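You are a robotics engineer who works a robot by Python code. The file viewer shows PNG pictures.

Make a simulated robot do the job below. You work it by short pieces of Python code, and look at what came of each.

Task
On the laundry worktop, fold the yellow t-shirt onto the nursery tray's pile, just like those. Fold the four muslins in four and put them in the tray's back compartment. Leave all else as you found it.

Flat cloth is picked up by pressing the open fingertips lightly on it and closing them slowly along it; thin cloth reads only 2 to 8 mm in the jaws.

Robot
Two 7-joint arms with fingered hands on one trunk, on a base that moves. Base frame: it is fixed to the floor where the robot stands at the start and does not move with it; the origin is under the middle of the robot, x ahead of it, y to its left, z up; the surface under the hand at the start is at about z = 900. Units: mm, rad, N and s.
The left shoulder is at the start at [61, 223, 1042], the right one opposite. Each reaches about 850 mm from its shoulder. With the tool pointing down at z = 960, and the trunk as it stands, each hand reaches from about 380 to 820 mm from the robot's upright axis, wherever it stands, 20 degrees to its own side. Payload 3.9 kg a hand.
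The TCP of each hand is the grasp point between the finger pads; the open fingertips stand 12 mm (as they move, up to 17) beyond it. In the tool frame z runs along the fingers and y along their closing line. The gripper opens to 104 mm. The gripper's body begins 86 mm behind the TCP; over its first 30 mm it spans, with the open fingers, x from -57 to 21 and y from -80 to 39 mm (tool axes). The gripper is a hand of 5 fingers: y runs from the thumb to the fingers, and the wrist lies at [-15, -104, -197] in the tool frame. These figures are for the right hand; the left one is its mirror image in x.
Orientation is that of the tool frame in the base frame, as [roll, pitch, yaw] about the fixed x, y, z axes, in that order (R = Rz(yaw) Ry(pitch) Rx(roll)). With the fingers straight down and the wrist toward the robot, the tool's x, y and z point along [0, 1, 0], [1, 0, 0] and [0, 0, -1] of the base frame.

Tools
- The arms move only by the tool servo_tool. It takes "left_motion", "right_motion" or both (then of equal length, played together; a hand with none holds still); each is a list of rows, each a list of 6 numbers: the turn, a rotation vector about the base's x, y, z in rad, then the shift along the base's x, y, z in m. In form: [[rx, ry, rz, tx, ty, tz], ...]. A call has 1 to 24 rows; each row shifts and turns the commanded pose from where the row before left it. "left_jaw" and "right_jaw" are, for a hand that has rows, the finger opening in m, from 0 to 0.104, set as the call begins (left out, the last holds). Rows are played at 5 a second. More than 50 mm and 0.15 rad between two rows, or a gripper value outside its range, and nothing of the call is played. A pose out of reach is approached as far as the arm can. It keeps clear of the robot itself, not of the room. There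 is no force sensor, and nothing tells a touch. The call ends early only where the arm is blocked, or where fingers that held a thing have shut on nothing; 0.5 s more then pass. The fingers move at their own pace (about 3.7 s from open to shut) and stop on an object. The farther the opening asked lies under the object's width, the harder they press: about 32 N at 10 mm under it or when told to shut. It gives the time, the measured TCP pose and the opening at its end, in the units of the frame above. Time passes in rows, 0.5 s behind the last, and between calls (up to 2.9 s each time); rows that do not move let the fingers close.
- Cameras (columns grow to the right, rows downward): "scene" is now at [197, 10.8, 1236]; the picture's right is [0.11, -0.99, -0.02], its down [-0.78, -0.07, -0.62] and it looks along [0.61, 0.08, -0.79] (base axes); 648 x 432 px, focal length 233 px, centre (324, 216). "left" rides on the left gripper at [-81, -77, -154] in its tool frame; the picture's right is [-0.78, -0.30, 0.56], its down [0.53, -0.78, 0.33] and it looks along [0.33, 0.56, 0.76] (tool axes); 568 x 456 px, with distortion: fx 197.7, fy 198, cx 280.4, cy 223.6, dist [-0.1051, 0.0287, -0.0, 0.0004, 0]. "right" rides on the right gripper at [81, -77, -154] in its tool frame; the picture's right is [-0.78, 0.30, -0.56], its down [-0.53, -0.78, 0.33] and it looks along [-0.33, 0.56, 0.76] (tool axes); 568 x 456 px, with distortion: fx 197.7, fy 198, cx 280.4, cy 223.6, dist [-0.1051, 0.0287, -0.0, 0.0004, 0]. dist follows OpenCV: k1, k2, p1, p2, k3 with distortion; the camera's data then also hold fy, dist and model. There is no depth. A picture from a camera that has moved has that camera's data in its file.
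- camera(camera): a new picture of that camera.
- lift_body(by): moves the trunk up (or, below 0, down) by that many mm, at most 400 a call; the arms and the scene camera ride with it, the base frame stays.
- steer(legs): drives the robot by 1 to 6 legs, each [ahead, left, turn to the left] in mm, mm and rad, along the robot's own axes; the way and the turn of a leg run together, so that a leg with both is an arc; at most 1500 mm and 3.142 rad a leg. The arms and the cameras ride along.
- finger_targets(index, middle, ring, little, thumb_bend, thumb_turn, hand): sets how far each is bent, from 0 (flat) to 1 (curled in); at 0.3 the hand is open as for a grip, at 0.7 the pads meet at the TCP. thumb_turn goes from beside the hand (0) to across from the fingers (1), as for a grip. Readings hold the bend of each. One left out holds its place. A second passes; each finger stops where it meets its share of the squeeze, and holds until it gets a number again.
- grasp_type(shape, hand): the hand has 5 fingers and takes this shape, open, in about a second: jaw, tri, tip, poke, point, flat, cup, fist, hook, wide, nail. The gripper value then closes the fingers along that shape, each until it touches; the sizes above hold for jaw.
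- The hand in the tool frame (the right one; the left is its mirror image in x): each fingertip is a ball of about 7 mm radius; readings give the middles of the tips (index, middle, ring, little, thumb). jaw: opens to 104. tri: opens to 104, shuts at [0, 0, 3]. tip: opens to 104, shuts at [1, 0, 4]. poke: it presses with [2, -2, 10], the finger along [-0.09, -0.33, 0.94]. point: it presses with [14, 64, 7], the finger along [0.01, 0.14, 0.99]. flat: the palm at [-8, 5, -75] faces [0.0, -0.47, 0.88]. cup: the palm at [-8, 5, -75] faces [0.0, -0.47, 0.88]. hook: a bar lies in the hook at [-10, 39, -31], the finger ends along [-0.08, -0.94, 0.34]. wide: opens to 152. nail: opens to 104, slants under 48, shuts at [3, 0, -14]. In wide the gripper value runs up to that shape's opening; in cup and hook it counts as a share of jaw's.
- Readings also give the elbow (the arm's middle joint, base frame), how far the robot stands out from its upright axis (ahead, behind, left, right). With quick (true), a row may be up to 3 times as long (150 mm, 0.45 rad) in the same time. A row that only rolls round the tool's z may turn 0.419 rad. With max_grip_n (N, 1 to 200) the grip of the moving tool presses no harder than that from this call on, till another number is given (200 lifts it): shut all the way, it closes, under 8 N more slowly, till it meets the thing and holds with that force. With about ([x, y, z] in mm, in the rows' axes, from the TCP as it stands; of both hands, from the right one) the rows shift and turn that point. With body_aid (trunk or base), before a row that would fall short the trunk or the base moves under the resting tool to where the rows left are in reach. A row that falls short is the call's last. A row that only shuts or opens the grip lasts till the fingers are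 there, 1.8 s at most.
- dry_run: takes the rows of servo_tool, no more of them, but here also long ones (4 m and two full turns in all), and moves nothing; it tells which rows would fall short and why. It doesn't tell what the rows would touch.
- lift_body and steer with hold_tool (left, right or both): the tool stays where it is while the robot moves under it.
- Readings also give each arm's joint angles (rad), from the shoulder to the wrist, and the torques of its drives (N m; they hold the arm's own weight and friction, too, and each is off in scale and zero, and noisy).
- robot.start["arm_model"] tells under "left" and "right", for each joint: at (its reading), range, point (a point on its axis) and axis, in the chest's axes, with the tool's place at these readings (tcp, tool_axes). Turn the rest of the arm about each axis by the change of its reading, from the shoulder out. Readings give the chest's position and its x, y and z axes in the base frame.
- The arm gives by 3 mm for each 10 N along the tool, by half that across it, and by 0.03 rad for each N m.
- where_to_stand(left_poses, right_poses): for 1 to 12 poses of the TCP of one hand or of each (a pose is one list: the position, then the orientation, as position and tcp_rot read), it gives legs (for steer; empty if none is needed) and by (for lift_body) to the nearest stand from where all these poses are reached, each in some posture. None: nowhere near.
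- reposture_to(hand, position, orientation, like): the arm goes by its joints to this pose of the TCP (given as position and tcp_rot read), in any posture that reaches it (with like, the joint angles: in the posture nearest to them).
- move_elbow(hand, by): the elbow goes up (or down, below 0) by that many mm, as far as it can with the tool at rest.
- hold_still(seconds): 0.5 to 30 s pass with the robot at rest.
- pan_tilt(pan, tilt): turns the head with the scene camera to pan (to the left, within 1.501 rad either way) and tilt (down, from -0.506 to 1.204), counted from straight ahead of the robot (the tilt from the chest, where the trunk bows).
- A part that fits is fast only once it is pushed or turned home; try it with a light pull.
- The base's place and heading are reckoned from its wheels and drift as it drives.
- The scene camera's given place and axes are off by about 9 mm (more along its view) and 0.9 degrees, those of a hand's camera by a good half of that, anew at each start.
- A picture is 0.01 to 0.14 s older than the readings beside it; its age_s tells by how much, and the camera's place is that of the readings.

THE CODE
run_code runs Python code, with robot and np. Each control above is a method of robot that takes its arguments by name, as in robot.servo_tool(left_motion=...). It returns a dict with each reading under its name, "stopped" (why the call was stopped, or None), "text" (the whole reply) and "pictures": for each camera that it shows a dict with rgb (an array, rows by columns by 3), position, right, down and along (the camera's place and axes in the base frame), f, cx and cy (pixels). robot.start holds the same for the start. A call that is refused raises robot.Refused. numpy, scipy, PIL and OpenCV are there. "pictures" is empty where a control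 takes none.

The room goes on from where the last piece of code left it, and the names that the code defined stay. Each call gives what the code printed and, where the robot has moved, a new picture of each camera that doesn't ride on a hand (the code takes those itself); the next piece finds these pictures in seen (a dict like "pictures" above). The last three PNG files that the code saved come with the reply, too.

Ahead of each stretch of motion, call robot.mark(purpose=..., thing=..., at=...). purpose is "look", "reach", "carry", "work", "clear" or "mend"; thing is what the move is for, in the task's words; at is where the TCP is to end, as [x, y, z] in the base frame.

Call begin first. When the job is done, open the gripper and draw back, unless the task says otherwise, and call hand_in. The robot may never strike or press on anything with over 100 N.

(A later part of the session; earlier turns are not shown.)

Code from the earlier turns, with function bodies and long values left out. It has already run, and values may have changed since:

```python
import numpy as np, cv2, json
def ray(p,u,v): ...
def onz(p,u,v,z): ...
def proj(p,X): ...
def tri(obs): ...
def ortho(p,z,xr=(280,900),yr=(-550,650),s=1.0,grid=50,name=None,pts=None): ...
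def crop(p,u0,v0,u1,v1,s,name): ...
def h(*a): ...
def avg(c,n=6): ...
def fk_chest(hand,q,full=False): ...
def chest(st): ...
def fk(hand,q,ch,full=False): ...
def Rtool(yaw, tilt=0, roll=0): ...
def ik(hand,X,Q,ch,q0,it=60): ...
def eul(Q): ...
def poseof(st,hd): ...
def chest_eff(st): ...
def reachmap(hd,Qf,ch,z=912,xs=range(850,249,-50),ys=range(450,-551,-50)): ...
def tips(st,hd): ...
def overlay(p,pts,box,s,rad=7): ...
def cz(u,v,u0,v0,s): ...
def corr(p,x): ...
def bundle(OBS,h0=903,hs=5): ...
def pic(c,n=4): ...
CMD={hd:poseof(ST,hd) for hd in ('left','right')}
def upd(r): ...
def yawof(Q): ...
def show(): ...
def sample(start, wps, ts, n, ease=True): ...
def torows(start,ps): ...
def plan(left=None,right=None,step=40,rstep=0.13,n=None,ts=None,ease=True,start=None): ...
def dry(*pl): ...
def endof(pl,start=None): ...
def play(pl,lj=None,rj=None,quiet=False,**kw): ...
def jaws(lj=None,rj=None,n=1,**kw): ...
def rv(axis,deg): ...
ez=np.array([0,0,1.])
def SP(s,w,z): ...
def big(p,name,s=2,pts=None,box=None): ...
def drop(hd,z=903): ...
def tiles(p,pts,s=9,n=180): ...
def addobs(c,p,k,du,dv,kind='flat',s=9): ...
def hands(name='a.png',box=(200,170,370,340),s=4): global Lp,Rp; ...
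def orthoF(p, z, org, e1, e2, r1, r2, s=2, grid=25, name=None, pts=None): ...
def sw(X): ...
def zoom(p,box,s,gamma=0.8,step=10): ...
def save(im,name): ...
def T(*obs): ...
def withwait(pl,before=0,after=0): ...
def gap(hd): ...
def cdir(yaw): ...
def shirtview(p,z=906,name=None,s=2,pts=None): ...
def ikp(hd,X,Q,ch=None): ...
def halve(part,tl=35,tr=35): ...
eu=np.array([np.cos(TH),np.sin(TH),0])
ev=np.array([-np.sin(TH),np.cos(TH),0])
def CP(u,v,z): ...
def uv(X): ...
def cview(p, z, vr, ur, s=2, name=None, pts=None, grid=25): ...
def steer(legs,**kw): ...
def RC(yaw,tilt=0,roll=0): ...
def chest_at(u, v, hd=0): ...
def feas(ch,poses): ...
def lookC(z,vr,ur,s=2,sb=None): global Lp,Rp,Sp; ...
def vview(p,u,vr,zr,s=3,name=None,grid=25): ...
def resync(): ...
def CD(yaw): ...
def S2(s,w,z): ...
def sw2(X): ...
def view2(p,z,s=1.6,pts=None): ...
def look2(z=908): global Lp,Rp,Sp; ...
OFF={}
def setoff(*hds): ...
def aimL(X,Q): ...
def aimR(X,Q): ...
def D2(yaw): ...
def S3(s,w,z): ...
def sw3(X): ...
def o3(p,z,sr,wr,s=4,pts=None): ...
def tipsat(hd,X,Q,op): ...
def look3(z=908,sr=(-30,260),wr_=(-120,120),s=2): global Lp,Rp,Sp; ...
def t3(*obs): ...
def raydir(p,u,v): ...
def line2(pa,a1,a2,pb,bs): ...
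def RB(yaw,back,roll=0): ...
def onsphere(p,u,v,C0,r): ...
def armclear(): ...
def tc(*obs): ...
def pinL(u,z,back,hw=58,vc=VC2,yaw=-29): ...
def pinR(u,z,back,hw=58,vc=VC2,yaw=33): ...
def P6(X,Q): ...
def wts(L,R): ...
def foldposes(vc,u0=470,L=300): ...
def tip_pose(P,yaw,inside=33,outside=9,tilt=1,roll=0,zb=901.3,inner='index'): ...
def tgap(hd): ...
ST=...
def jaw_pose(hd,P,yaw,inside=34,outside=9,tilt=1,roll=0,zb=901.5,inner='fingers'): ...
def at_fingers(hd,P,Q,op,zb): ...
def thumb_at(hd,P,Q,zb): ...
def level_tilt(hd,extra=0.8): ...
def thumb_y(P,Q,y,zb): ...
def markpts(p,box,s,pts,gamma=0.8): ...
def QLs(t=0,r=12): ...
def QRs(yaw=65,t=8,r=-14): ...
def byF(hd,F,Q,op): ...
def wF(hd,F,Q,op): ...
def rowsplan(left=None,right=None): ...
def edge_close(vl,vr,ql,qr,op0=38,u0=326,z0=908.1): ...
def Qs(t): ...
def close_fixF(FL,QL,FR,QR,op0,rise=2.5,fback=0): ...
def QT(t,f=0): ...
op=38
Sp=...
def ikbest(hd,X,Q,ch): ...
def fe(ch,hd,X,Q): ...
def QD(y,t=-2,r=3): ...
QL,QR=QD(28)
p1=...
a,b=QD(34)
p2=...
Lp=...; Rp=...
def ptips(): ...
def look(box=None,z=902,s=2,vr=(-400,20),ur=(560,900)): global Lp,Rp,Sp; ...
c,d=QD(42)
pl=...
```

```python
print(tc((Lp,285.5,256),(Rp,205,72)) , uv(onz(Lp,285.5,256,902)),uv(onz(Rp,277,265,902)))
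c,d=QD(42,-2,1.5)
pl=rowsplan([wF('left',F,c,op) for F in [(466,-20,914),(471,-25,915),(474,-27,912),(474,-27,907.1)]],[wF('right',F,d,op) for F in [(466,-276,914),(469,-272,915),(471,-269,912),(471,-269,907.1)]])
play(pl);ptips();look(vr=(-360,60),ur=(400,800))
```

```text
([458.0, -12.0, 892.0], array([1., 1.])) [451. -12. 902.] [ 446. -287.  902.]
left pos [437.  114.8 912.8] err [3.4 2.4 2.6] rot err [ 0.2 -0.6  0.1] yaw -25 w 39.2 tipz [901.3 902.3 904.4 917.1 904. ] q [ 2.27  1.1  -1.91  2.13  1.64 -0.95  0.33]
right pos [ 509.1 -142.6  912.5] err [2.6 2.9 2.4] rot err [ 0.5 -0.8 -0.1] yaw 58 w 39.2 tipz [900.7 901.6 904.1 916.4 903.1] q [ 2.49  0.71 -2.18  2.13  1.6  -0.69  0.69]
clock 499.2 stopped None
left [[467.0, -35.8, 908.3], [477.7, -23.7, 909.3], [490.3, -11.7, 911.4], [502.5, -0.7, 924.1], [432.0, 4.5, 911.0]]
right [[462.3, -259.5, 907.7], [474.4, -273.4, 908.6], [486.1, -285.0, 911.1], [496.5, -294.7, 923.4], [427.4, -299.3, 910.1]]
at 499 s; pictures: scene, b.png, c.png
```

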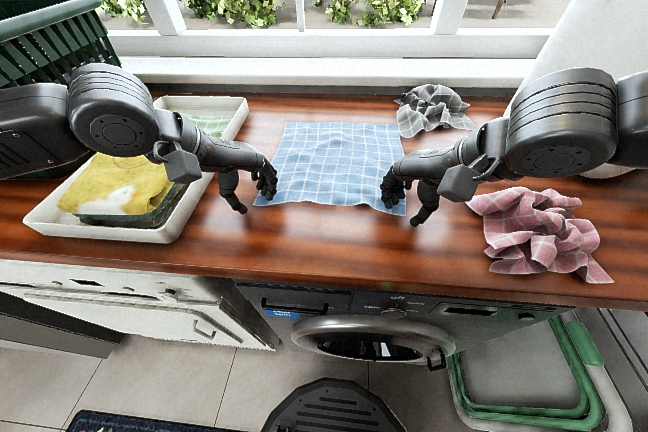

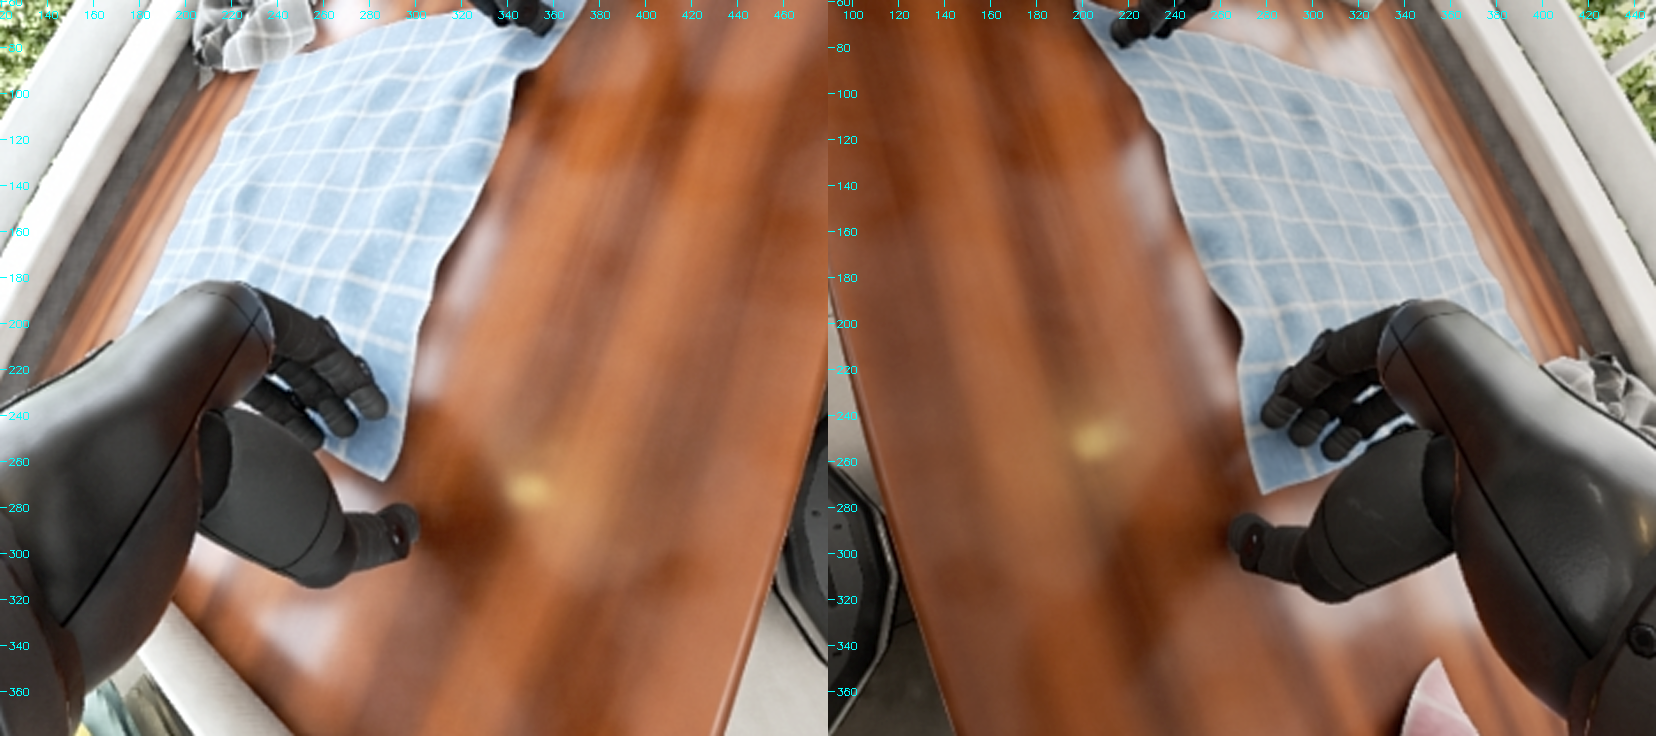

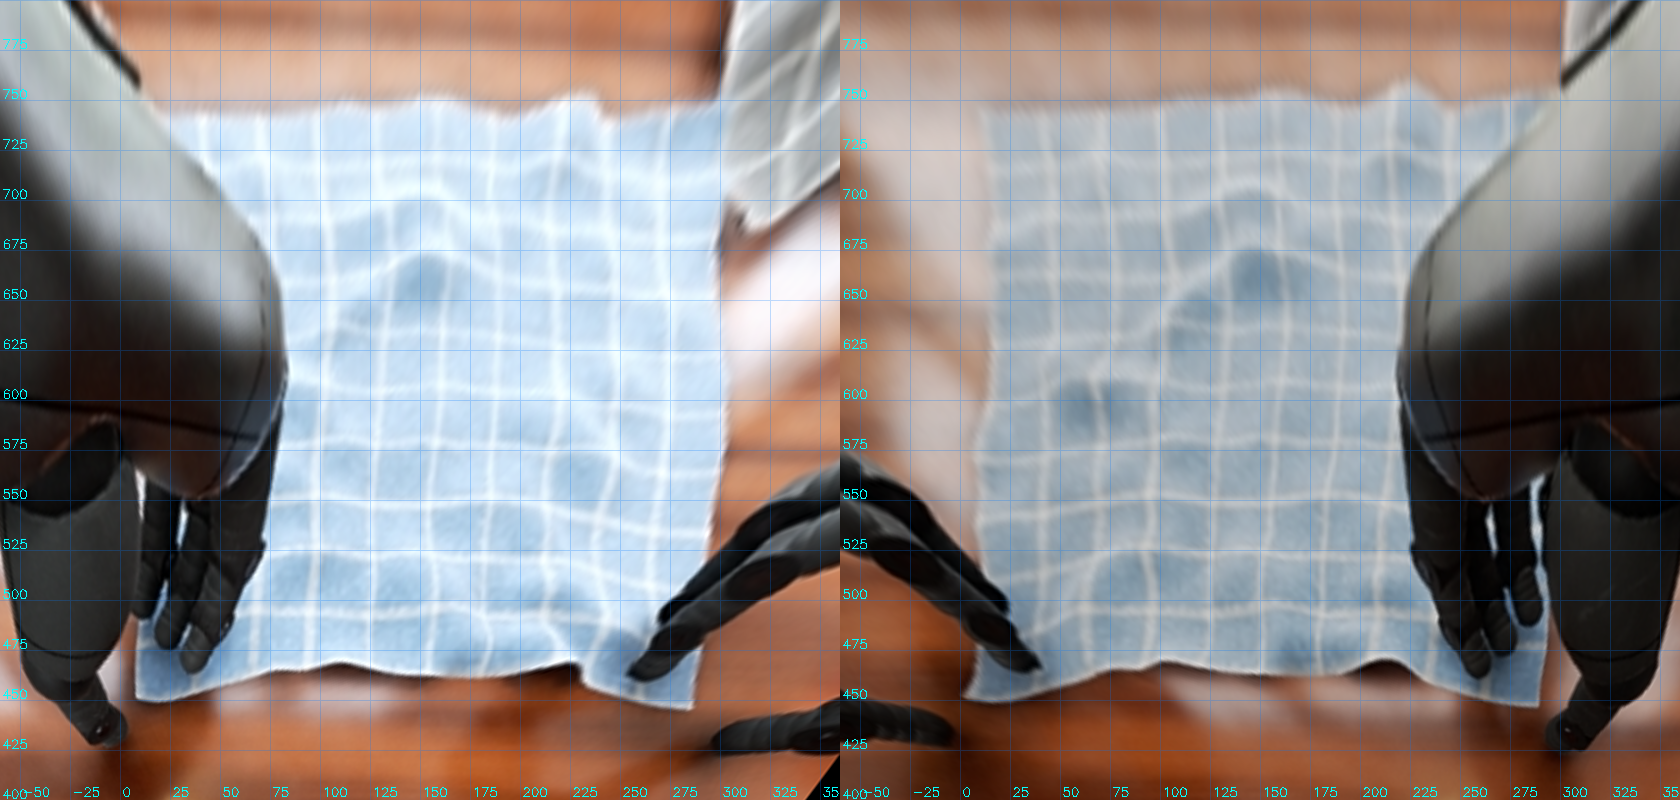

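```python
offs={hd:OFF[hd].copy() for hd in OFF}
def rebase(fn):
    """run a base move and keep CMD minus measured pose as it was"""
    e={hd:CMD[hd][0]-poseof(ST,hd)[0] for hd in CMD}
    fn()
    for hd in CMD:
        d=CMD[hd][0]-poseof(ST,hd)[0]-e[hd]; d[2]=0
        OFF[hd]=OFF[hd]+d
    print('OFF',{k:v.round(1) for k,v in OFF.items()},'base',uv(np.r_[ST['robot x, y, heading'][:2],0]))
rebase(lambda: steer([[-132,0,0]]))
ptips();look(vr=(-360,60),ur=(260,660))
```

```text
base [  31.7   -193.9      0.284] -> [ -94.1   -232.6      0.275] None
left pos [309.3  77.6 912.6] err [-1.2  7.5  2.4] rot err [-0.  -0.5  0.7] yaw -25 w 38.4 tipz [901.1 900.7 904.  916.7 903.8] q [ 2.23  1.06 -1.92  2.06  1.66 -0.92  0.28]
right pos [ 381.1 -178.6  912.4] err [0.  9.8 2.3] rot err [ 0.6 -0.6  0.4] yaw 58 w 38.4 tipz [900.7 900.2 903.9 916.2 902.9] q [ 2.43  0.69 -2.18  2.06  1.63 -0.67  0.62]
clock 501.2 stopped None
OFF {'left': array([  0.4, -10.4,  -1.7]), 'right': array([-3.4, -7.5, -1.8])} base [-156. -196.    0.]
left [[332.5, -34.1, 908.1], [345.9, -23.1, 907.7], [357.2, -11.1, 911.0], [369.6, -0.1, 923.7], [299.0, 5.1, 910.8]]
right [[330.2, -256.9, 907.7], [341.1, -270.7, 907.2], [353.1, -283.1, 910.9], [363.6, -292.9, 923.2], [294.5, -297.5, 909.9]]
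at 501 s; pictures: scene, b.png, c.png
```

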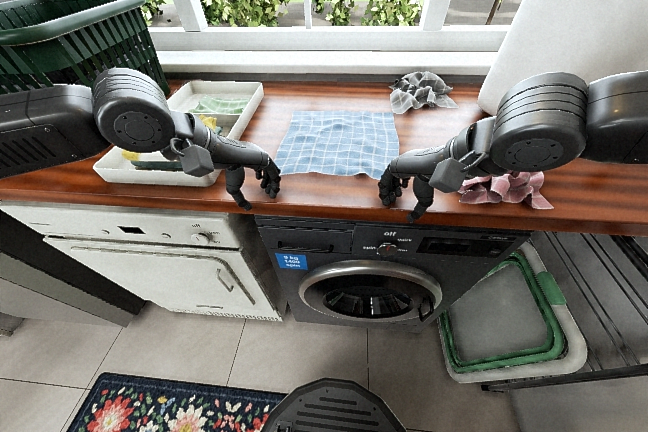

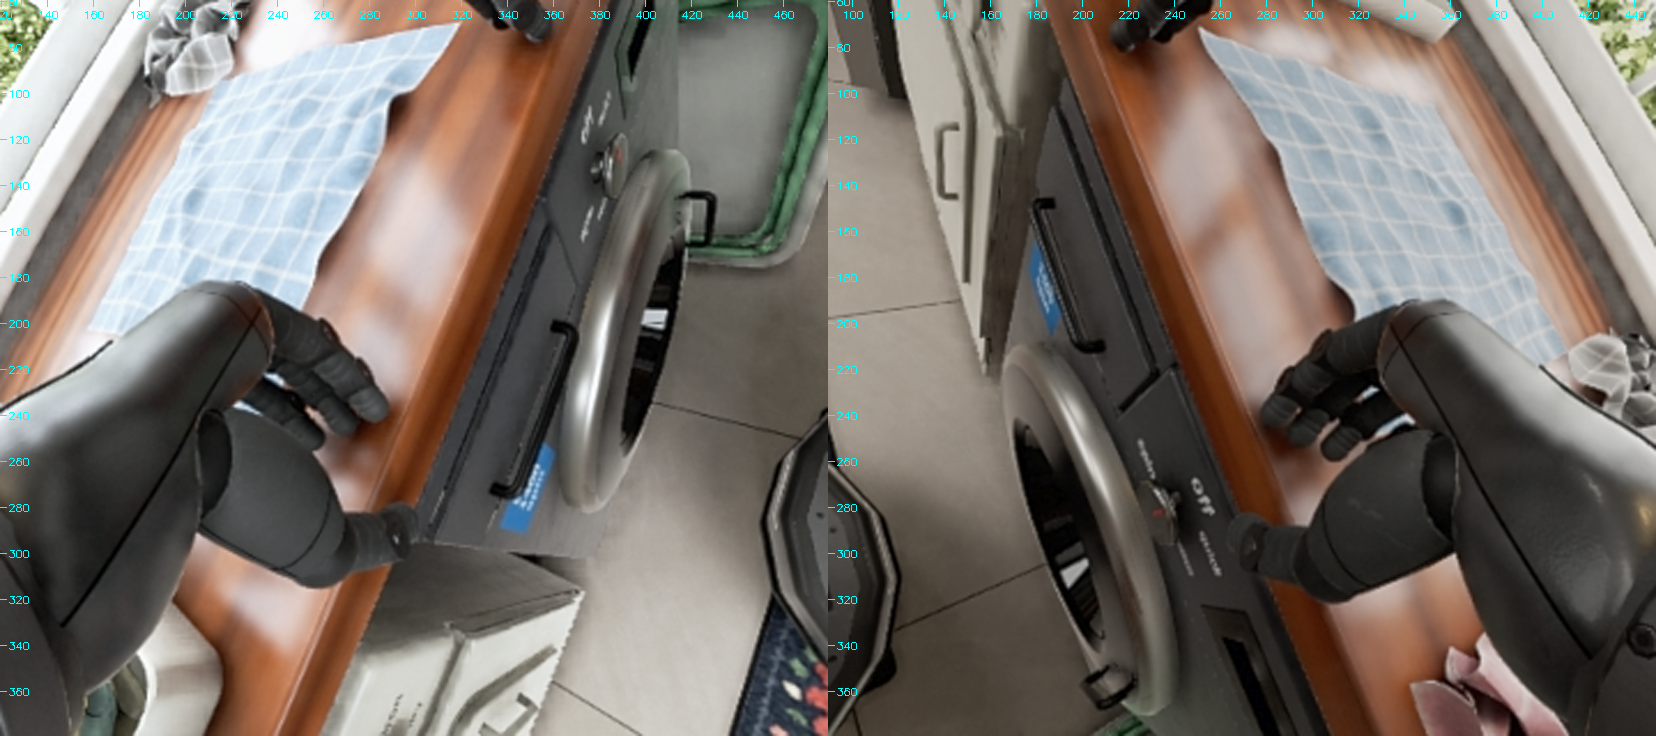

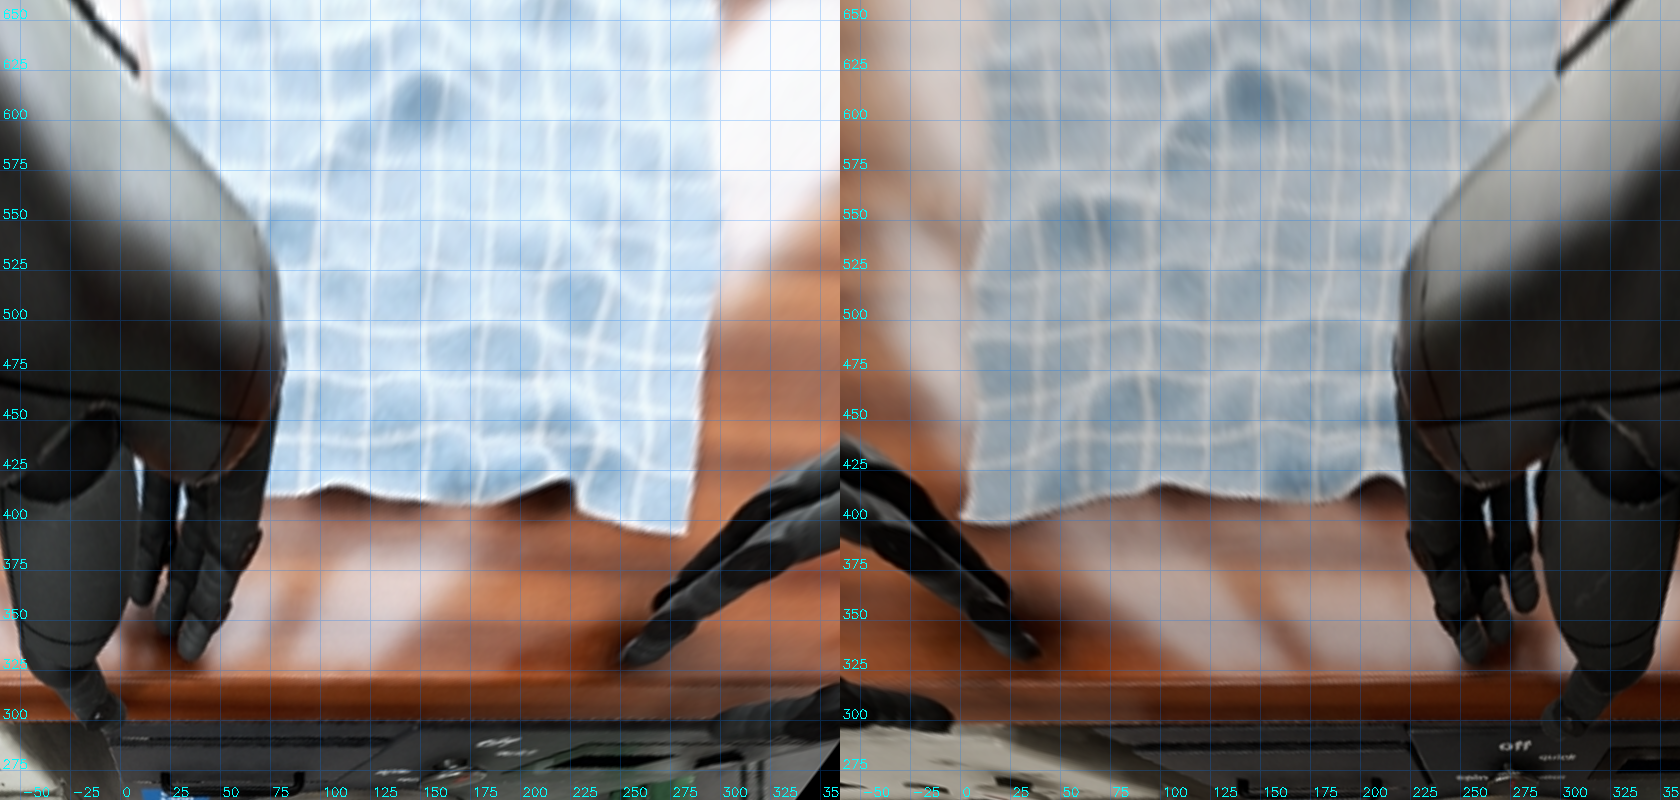

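```python
c,d=QD(42,-2,1.5)
robot.mark(purpose='mend',thing='blue muslin',at=CP(326,-145,913).tolist())
p1=plan(left=[wF('left',F,c,op) for F in [(350,-28,922),(412,-27,926),(423,-27,918),(423,-27,906.9)]],right=[wF('right',F,d,op) for F in [(346,-263,922),(406,-261,926),(417,-261,918),(417,-261,906.9)]],n=8,ts=[0.18,0.6,0.78,1])
p2=plan(left=[wF('left',(326,-24,906.9),c,op)],right=[wF('right',(326,-264,906.9),d,op)],step=16,start=endof(p1))
if dry(p1,p2):
    play(withwait(p1,after=1),quiet=True);ptips()
    robot.mark(purpose='work',thing='blue muslin',at=CP(310,-145,913).tolist())
    play(p2);ptips();look(vr=(-360,60),ur=(260,660))
```

```text
DRY 16 rows: every row is in reach
left [[415.2, -35.5, 908.3], [427.0, -23.4, 909.2], [439.3, -11.3, 911.5], [451.5, -0.2, 924.2], [380.9, 4.5, 911.3]]
right [[408.8, -251.7, 907.9], [419.9, -264.2, 907.8], [432.1, -276.5, 911.5], [442.7, -286.2, 923.7], [373.5, -291.4, 910.5]]
left pos [294.8  75.9 913. ] err [-0.7  7.8  3. ] rot err [-0.1 -0.6  0.7] yaw -25 w 38.4 tipz [901.2 902.1 904.5 917.1 904.1] q [ 2.24  1.1  -1.92  2.12  1.64 -0.94  0.32]
right pos [ 368.9 -179.1  913.3] err [0.3 9.7 3.4] rot err [ 0.8 -0.7  0.4] yaw 59 w 37.6 tipz [901.3 901.2 904.9 917.1 903.8] q [ 2.45  0.7  -2.17  2.1   1.61 -0.67  0.66]
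clock 505.7 stopped None
left [[318.8, -32.5, 908.2], [330.6, -20.3, 909.1], [342.8, -8.2, 911.5], [355.0, 2.9, 924.1], [284.5, 7.4, 911.1]]
right [[318.1, -254.9, 908.3], [329.1, -267.4, 908.2], [341.3, -279.7, 911.9], [351.9, -289.5, 924.1], [282.8, -294.6, 910.8]]
at 506 s; pictures: scene, b.png, c.png
```

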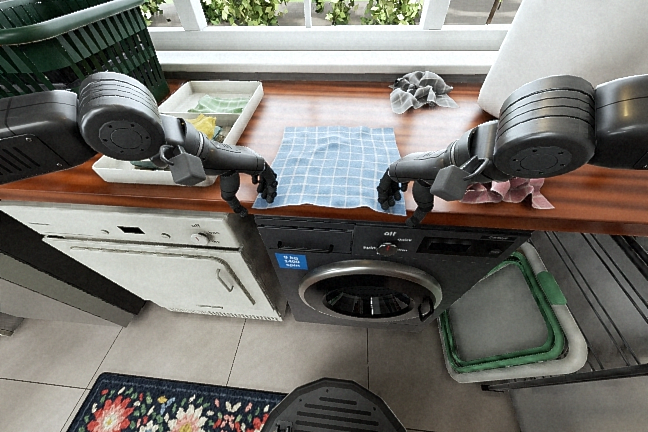

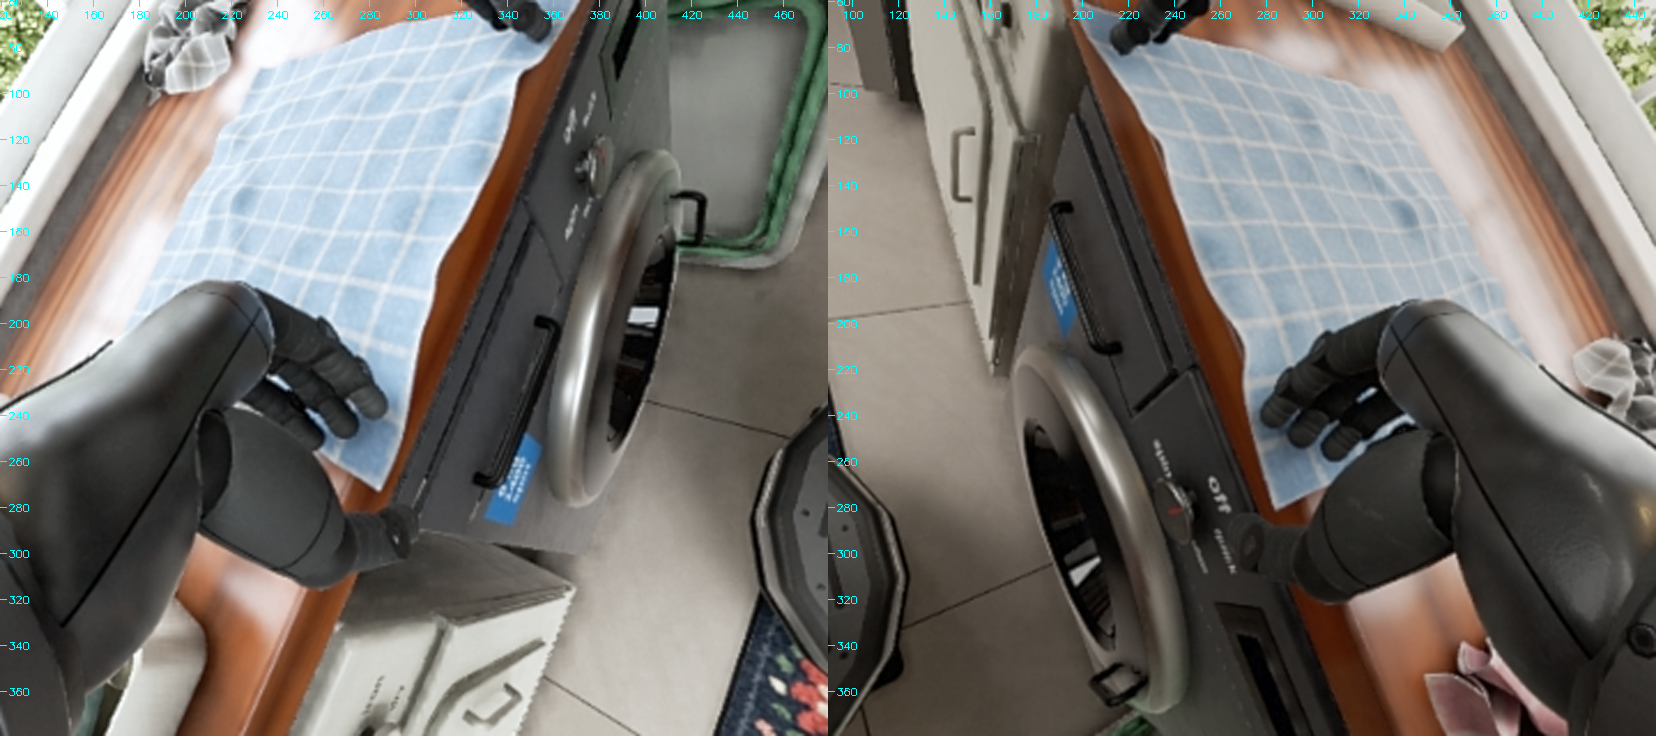

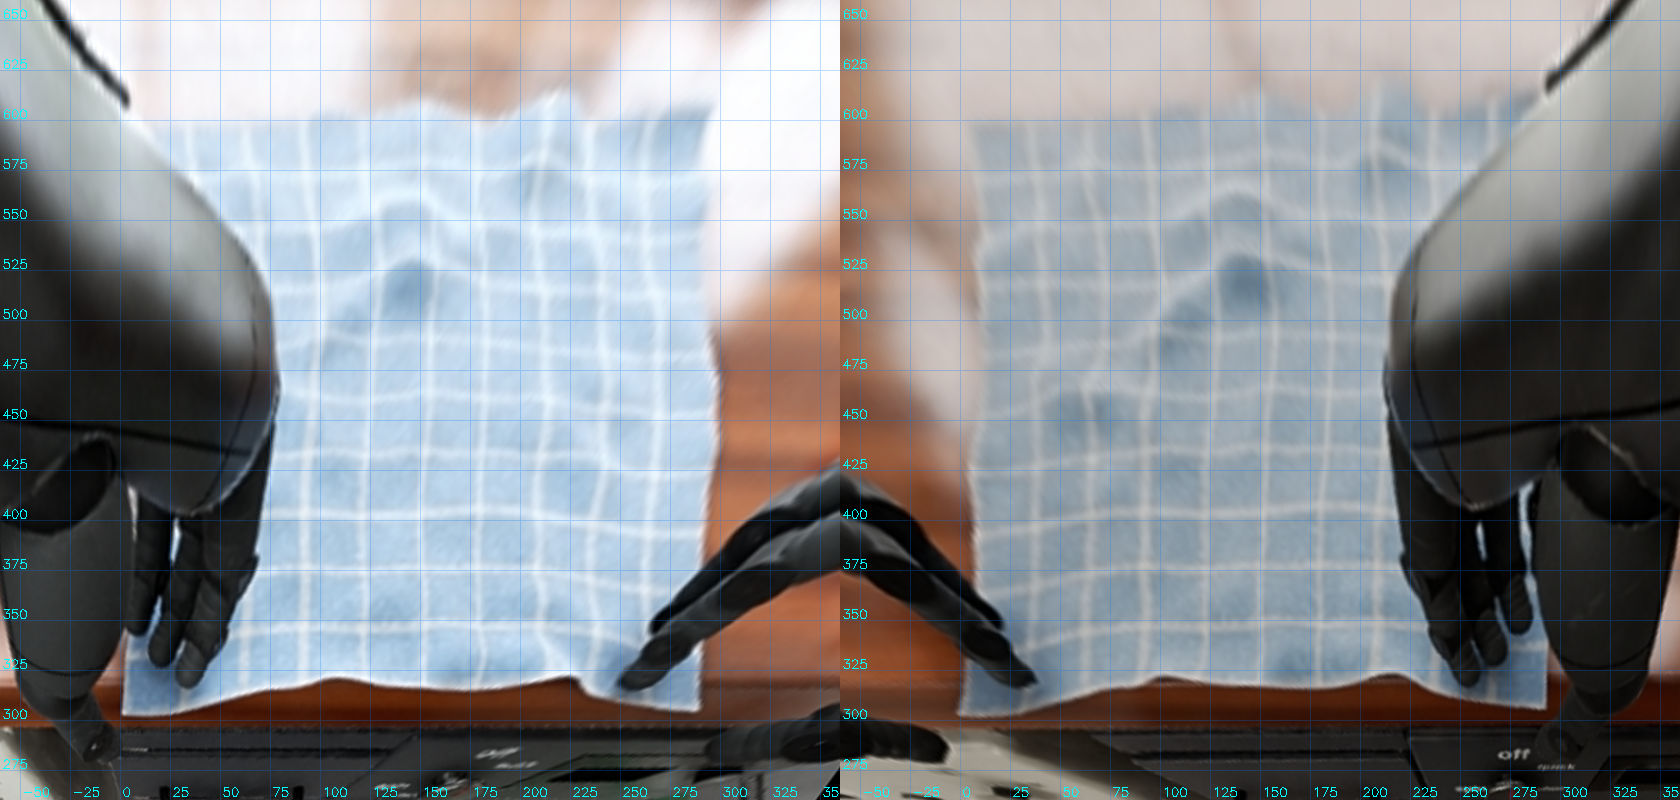

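```python
QL,QR=QD(42,22,0)
c1,d1=QD(42,10,0.7)
p1=plan(left=[wF('left',(326,-24,907.4),c1,op),wF('left',(326,-24,907.6),QL,op)],right=[wF('right',(326,-265,907.4),d1,op),wF('right',(326,-265,907.6),QR,op)],rstep=0.11)
if dry(p1):
    robot.mark(purpose='reach',thing='blue muslin',at=CP(320,-145,915).tolist())
    play(p1);ptips();hands('a.png')
    p2=withwait(edge_close(-24,-265,QL,QR,op0=38,u0=326,z0=907.6),after=3)
    if dry(p2):
        play(p2,lj=0,rj=0,max_grip_n=14);print(gap('left'),gap('right'));ptips();hands('b.png')
```

```text
DRY 5 rows: every row is in reach
left pos [294.6  75.1 902.3] err [-1.1  7.2  2.6] rot err [-0.4 -0.6  0.6] yaw -25 w 38.4 tipz [901.1 901.7 905.6 918.2 882.6] q [ 2.08  1.37 -1.94  2.31  1.19 -0.5   0.46]
right pos [ 369.3 -178.3  901.6] err [ 0.3 11.1  2. ] rot err [ 0.6 -0.9  0.4] yaw 59 w 37.6 tipz [900.  900.6 904.8 916.9 881.3] q [ 2.13  0.98 -2.02  2.35  0.65 -0.6   1.19]
clock 508.1 stopped None
left [[318.3, -33.0, 908.1], [330.3, -20.9, 908.7], [340.9, -7.6, 912.6], [348.8, 7.0, 925.2], [286.4, 4.7, 889.6]]
right [[317.6, -254.9, 907.0], [329.6, -267.0, 907.6], [340.4, -280.4, 911.8], [346.9, -293.4, 923.9], [286.0, -291.8, 888.3]]
DRY 10 rows: every row is in reach
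left pos [306.7  66.7 916. ] err [-2.   7.3  2.7] rot err [-0.4 -0.5  0.6] yaw -25 w 0.0 tipz [905.8 904.8 908.3 920.  904. ] q [ 2.09  1.31 -1.91  2.29  1.2  -0.52  0.5 ]
right pos [ 375.3 -164.4  915. ] err [-0.  10.9  1.8] rot err [ 0.6 -0.8  0.5] yaw 59 w 0.0 tipz [906.1 904.1 908.5 919.7 902.4] q [ 2.16  0.93 -2.    2.31  0.71 -0.6   1.18]
clock 510.9 stopped None
[8.1 7.4] [9.2 5.8]
left [[312.4, -29.7, 912.8], [323.0, -17.1, 911.8], [331.1, -1.7, 915.3], [340.3, 11.6, 927.0], [311.4, -18.6, 911.0]]
right [[315.9, -258.9, 913.1], [323.3, -271.2, 911.1], [332.2, -285.4, 915.5], [339.6, -298.7, 926.7], [310.9, -265.9, 909.4]]
at 511 s; pictures: scene, a.png, b.png
```

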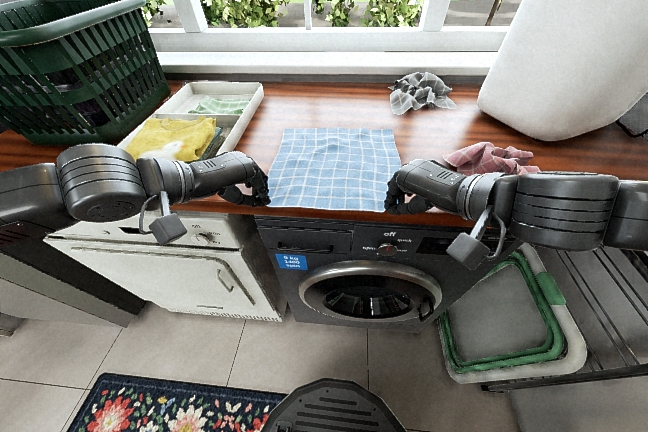

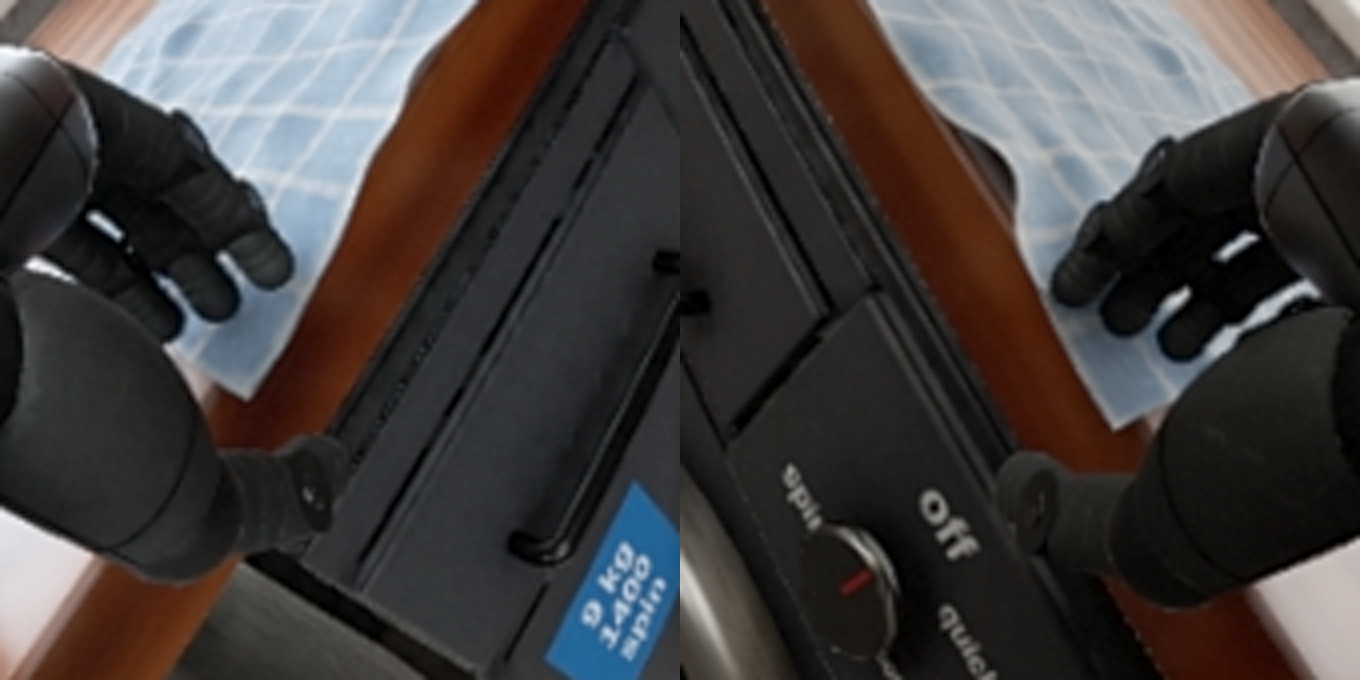

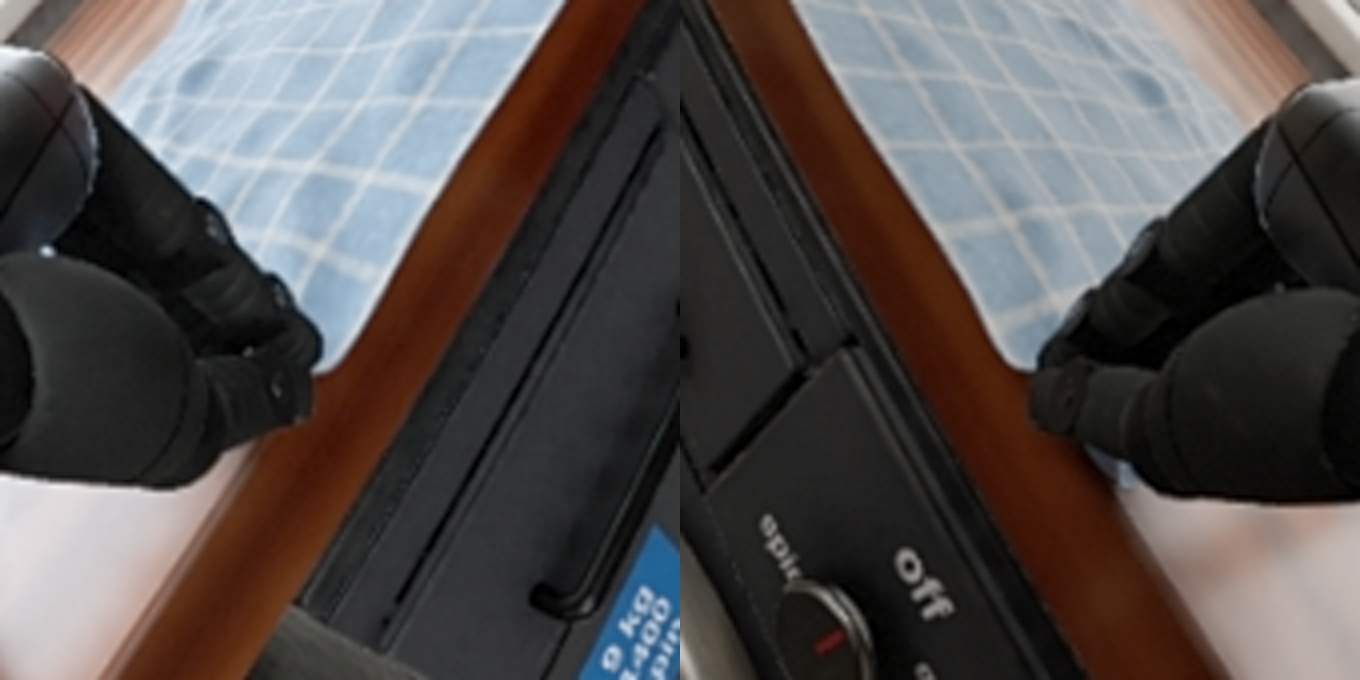

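```python
Sp=pic('scene',8);Lp=pic('left',8);Rp=pic('right',8)
save(np.hstack([zoom(Lp,(250,220,330,300),10,gamma=0.55),zoom(Rp,(240,220,320,300),10,gamma=0.55)]),'a.png')
pl_=proj(Rp,poseof(ST,'left')[0]);pr_=proj(Lp,poseof(ST,'right')[0]);print(pl_,pr_)
def around(p,X,r=30,s=12,g=0.6):
    x,y=proj(p,X);x=int(np.clip(x,r,p['rgb'].shape[1]-r));y=int(np.clip(y,r,p['rgb'].shape[0]-r))
    return zoom(p,(x-r,y-r,x+r,y+r),s,gamma=g)
save(np.hstack([around(Rp,poseof(ST,'left')[0]),around(Lp,poseof(ST,'right')[0])]),'b.png')
save(np.hstack([around(Sp,poseof(ST,'left')[0]),around(Sp,poseof(ST,'right')[0])]),'c.png')
print(ST['left_fingertips'],ST['right_fingertips'],ST['left_bend'],ST['right_bend'])
```

```text
[189.49724855 113.1164047 ] [381.91053158 110.16712006]
[[-5.3, 2.3, 4.4], [11.1, 1.6, 5.2], [28.1, -0.8, 0.4], [44.1, 2.0, -11.2], [2.4, -5.8, 3.0]] [[2.1, 4.4, 3.9], [-12.0, 1.0, 4.7], [-28.5, -0.1, -0.4], [-43.4, 1.0, -12.0], [0.3, -4.8, 4.1]] [0.7, 0.71, 0.72, 0.72, 0.7, 1.0] [0.69, 0.71, 0.72, 0.72, 0.7, 1.0]
at 511 s; pictures: a.png, b.png, c.png
```

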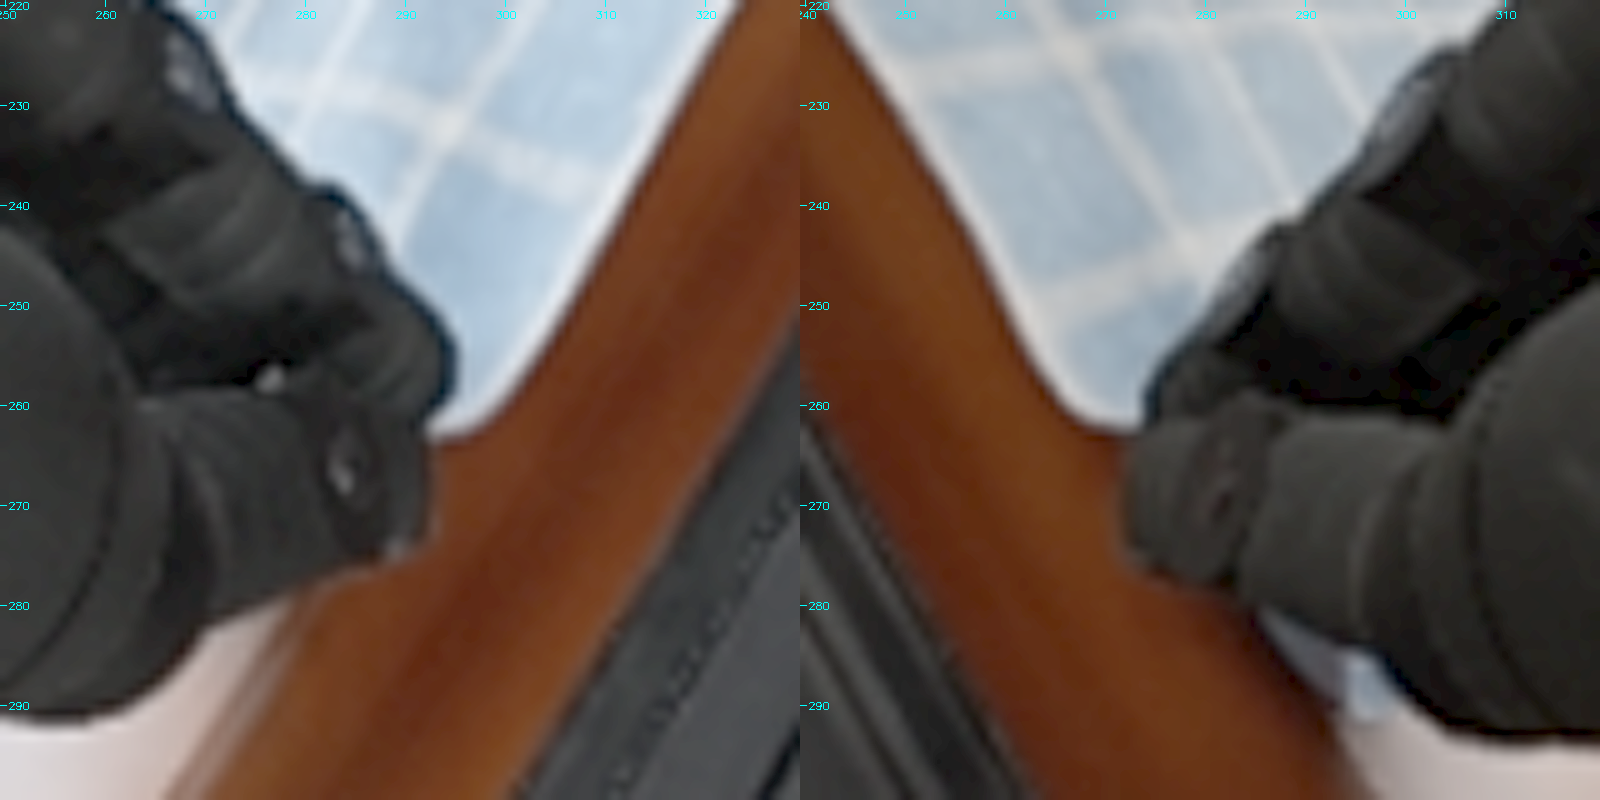

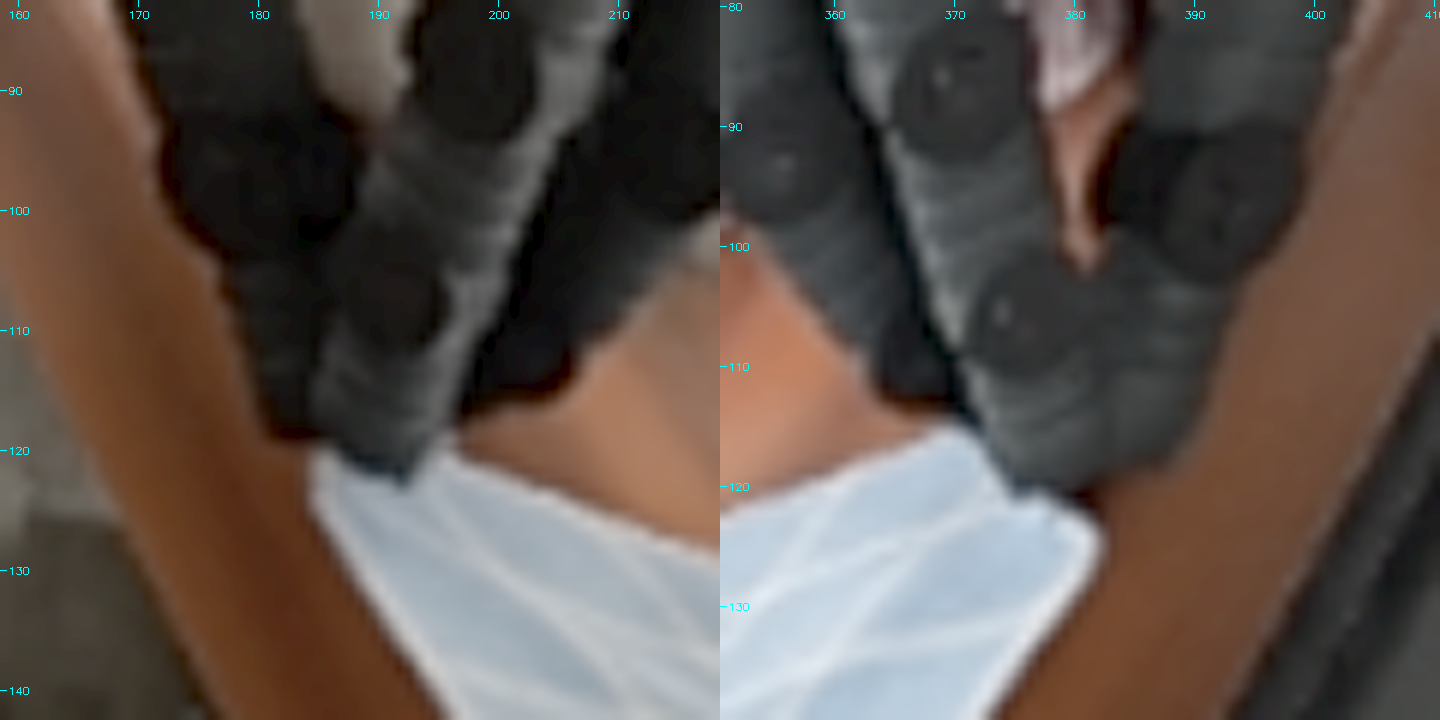

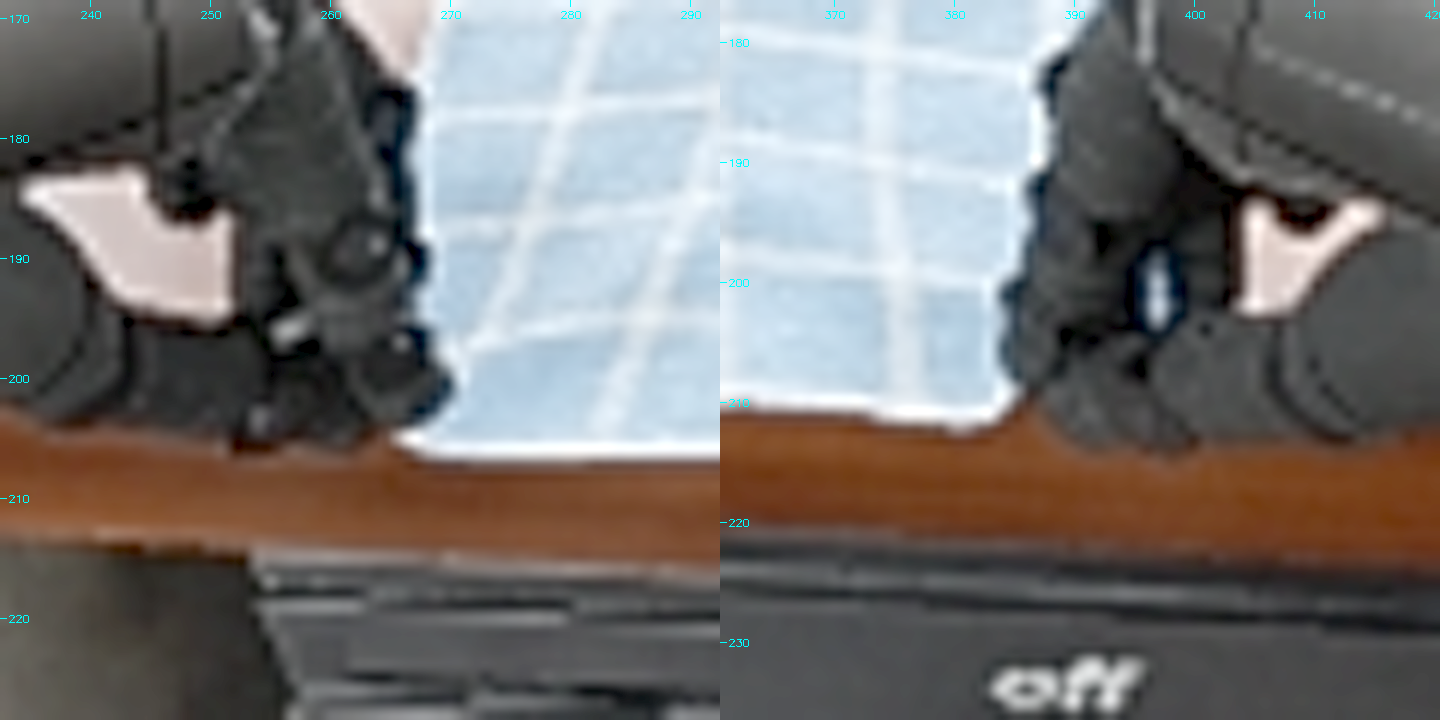

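```python
XL,_=poseof(ST,'left');XR,_=poseof(ST,'right');print(uv(XL),uv(XR))
a,b=QD(42,20,0)
pl=plan(left=[aimL(XL+4*eu+10*ez,QL),aimL(XL+18*eu+40*ez,a)],right=[aimR(XR+4*eu+10*ez,QR),aimR(XR+18*eu+40*ez,b)],n=5)
robot.mark(purpose='work',thing='blue muslin',at=CP(480,-150,1207).tolist())
play(pl);print(gap('left'),gap('right'));hands('b.png')
Sp=pic('scene');save(zoom(Sp,(220,110,440,230),7),'a.png')
```

```text
[313. -23. 916.] [ 313. -264.  915.]
left pos [323.3  68.9 956.4] err [-1.1  7.5  2.1] rot err [-0.2 -0.7  0.6] yaw -25 w 0.0 tipz [946.1 945.1 948.8 960.7 944.5] q [ 2.22  1.24 -1.9   2.21  1.42 -0.61  0.4 ]
right pos [ 389.  -155.2  955. ] err [-0.2 11.6  1.8] rot err [ 0.7 -0.9  0.4] yaw 59 w 0.0 tipz [945.9 944.1 948.5 959.9 942.8] q [ 2.35  0.85 -2.07  2.22  0.99 -0.55  1.07]
clock 513.0 stopped None
[8.1 7.4] [8.  4.6]
at 513 s; pictures: scene, b.png, a.png
```

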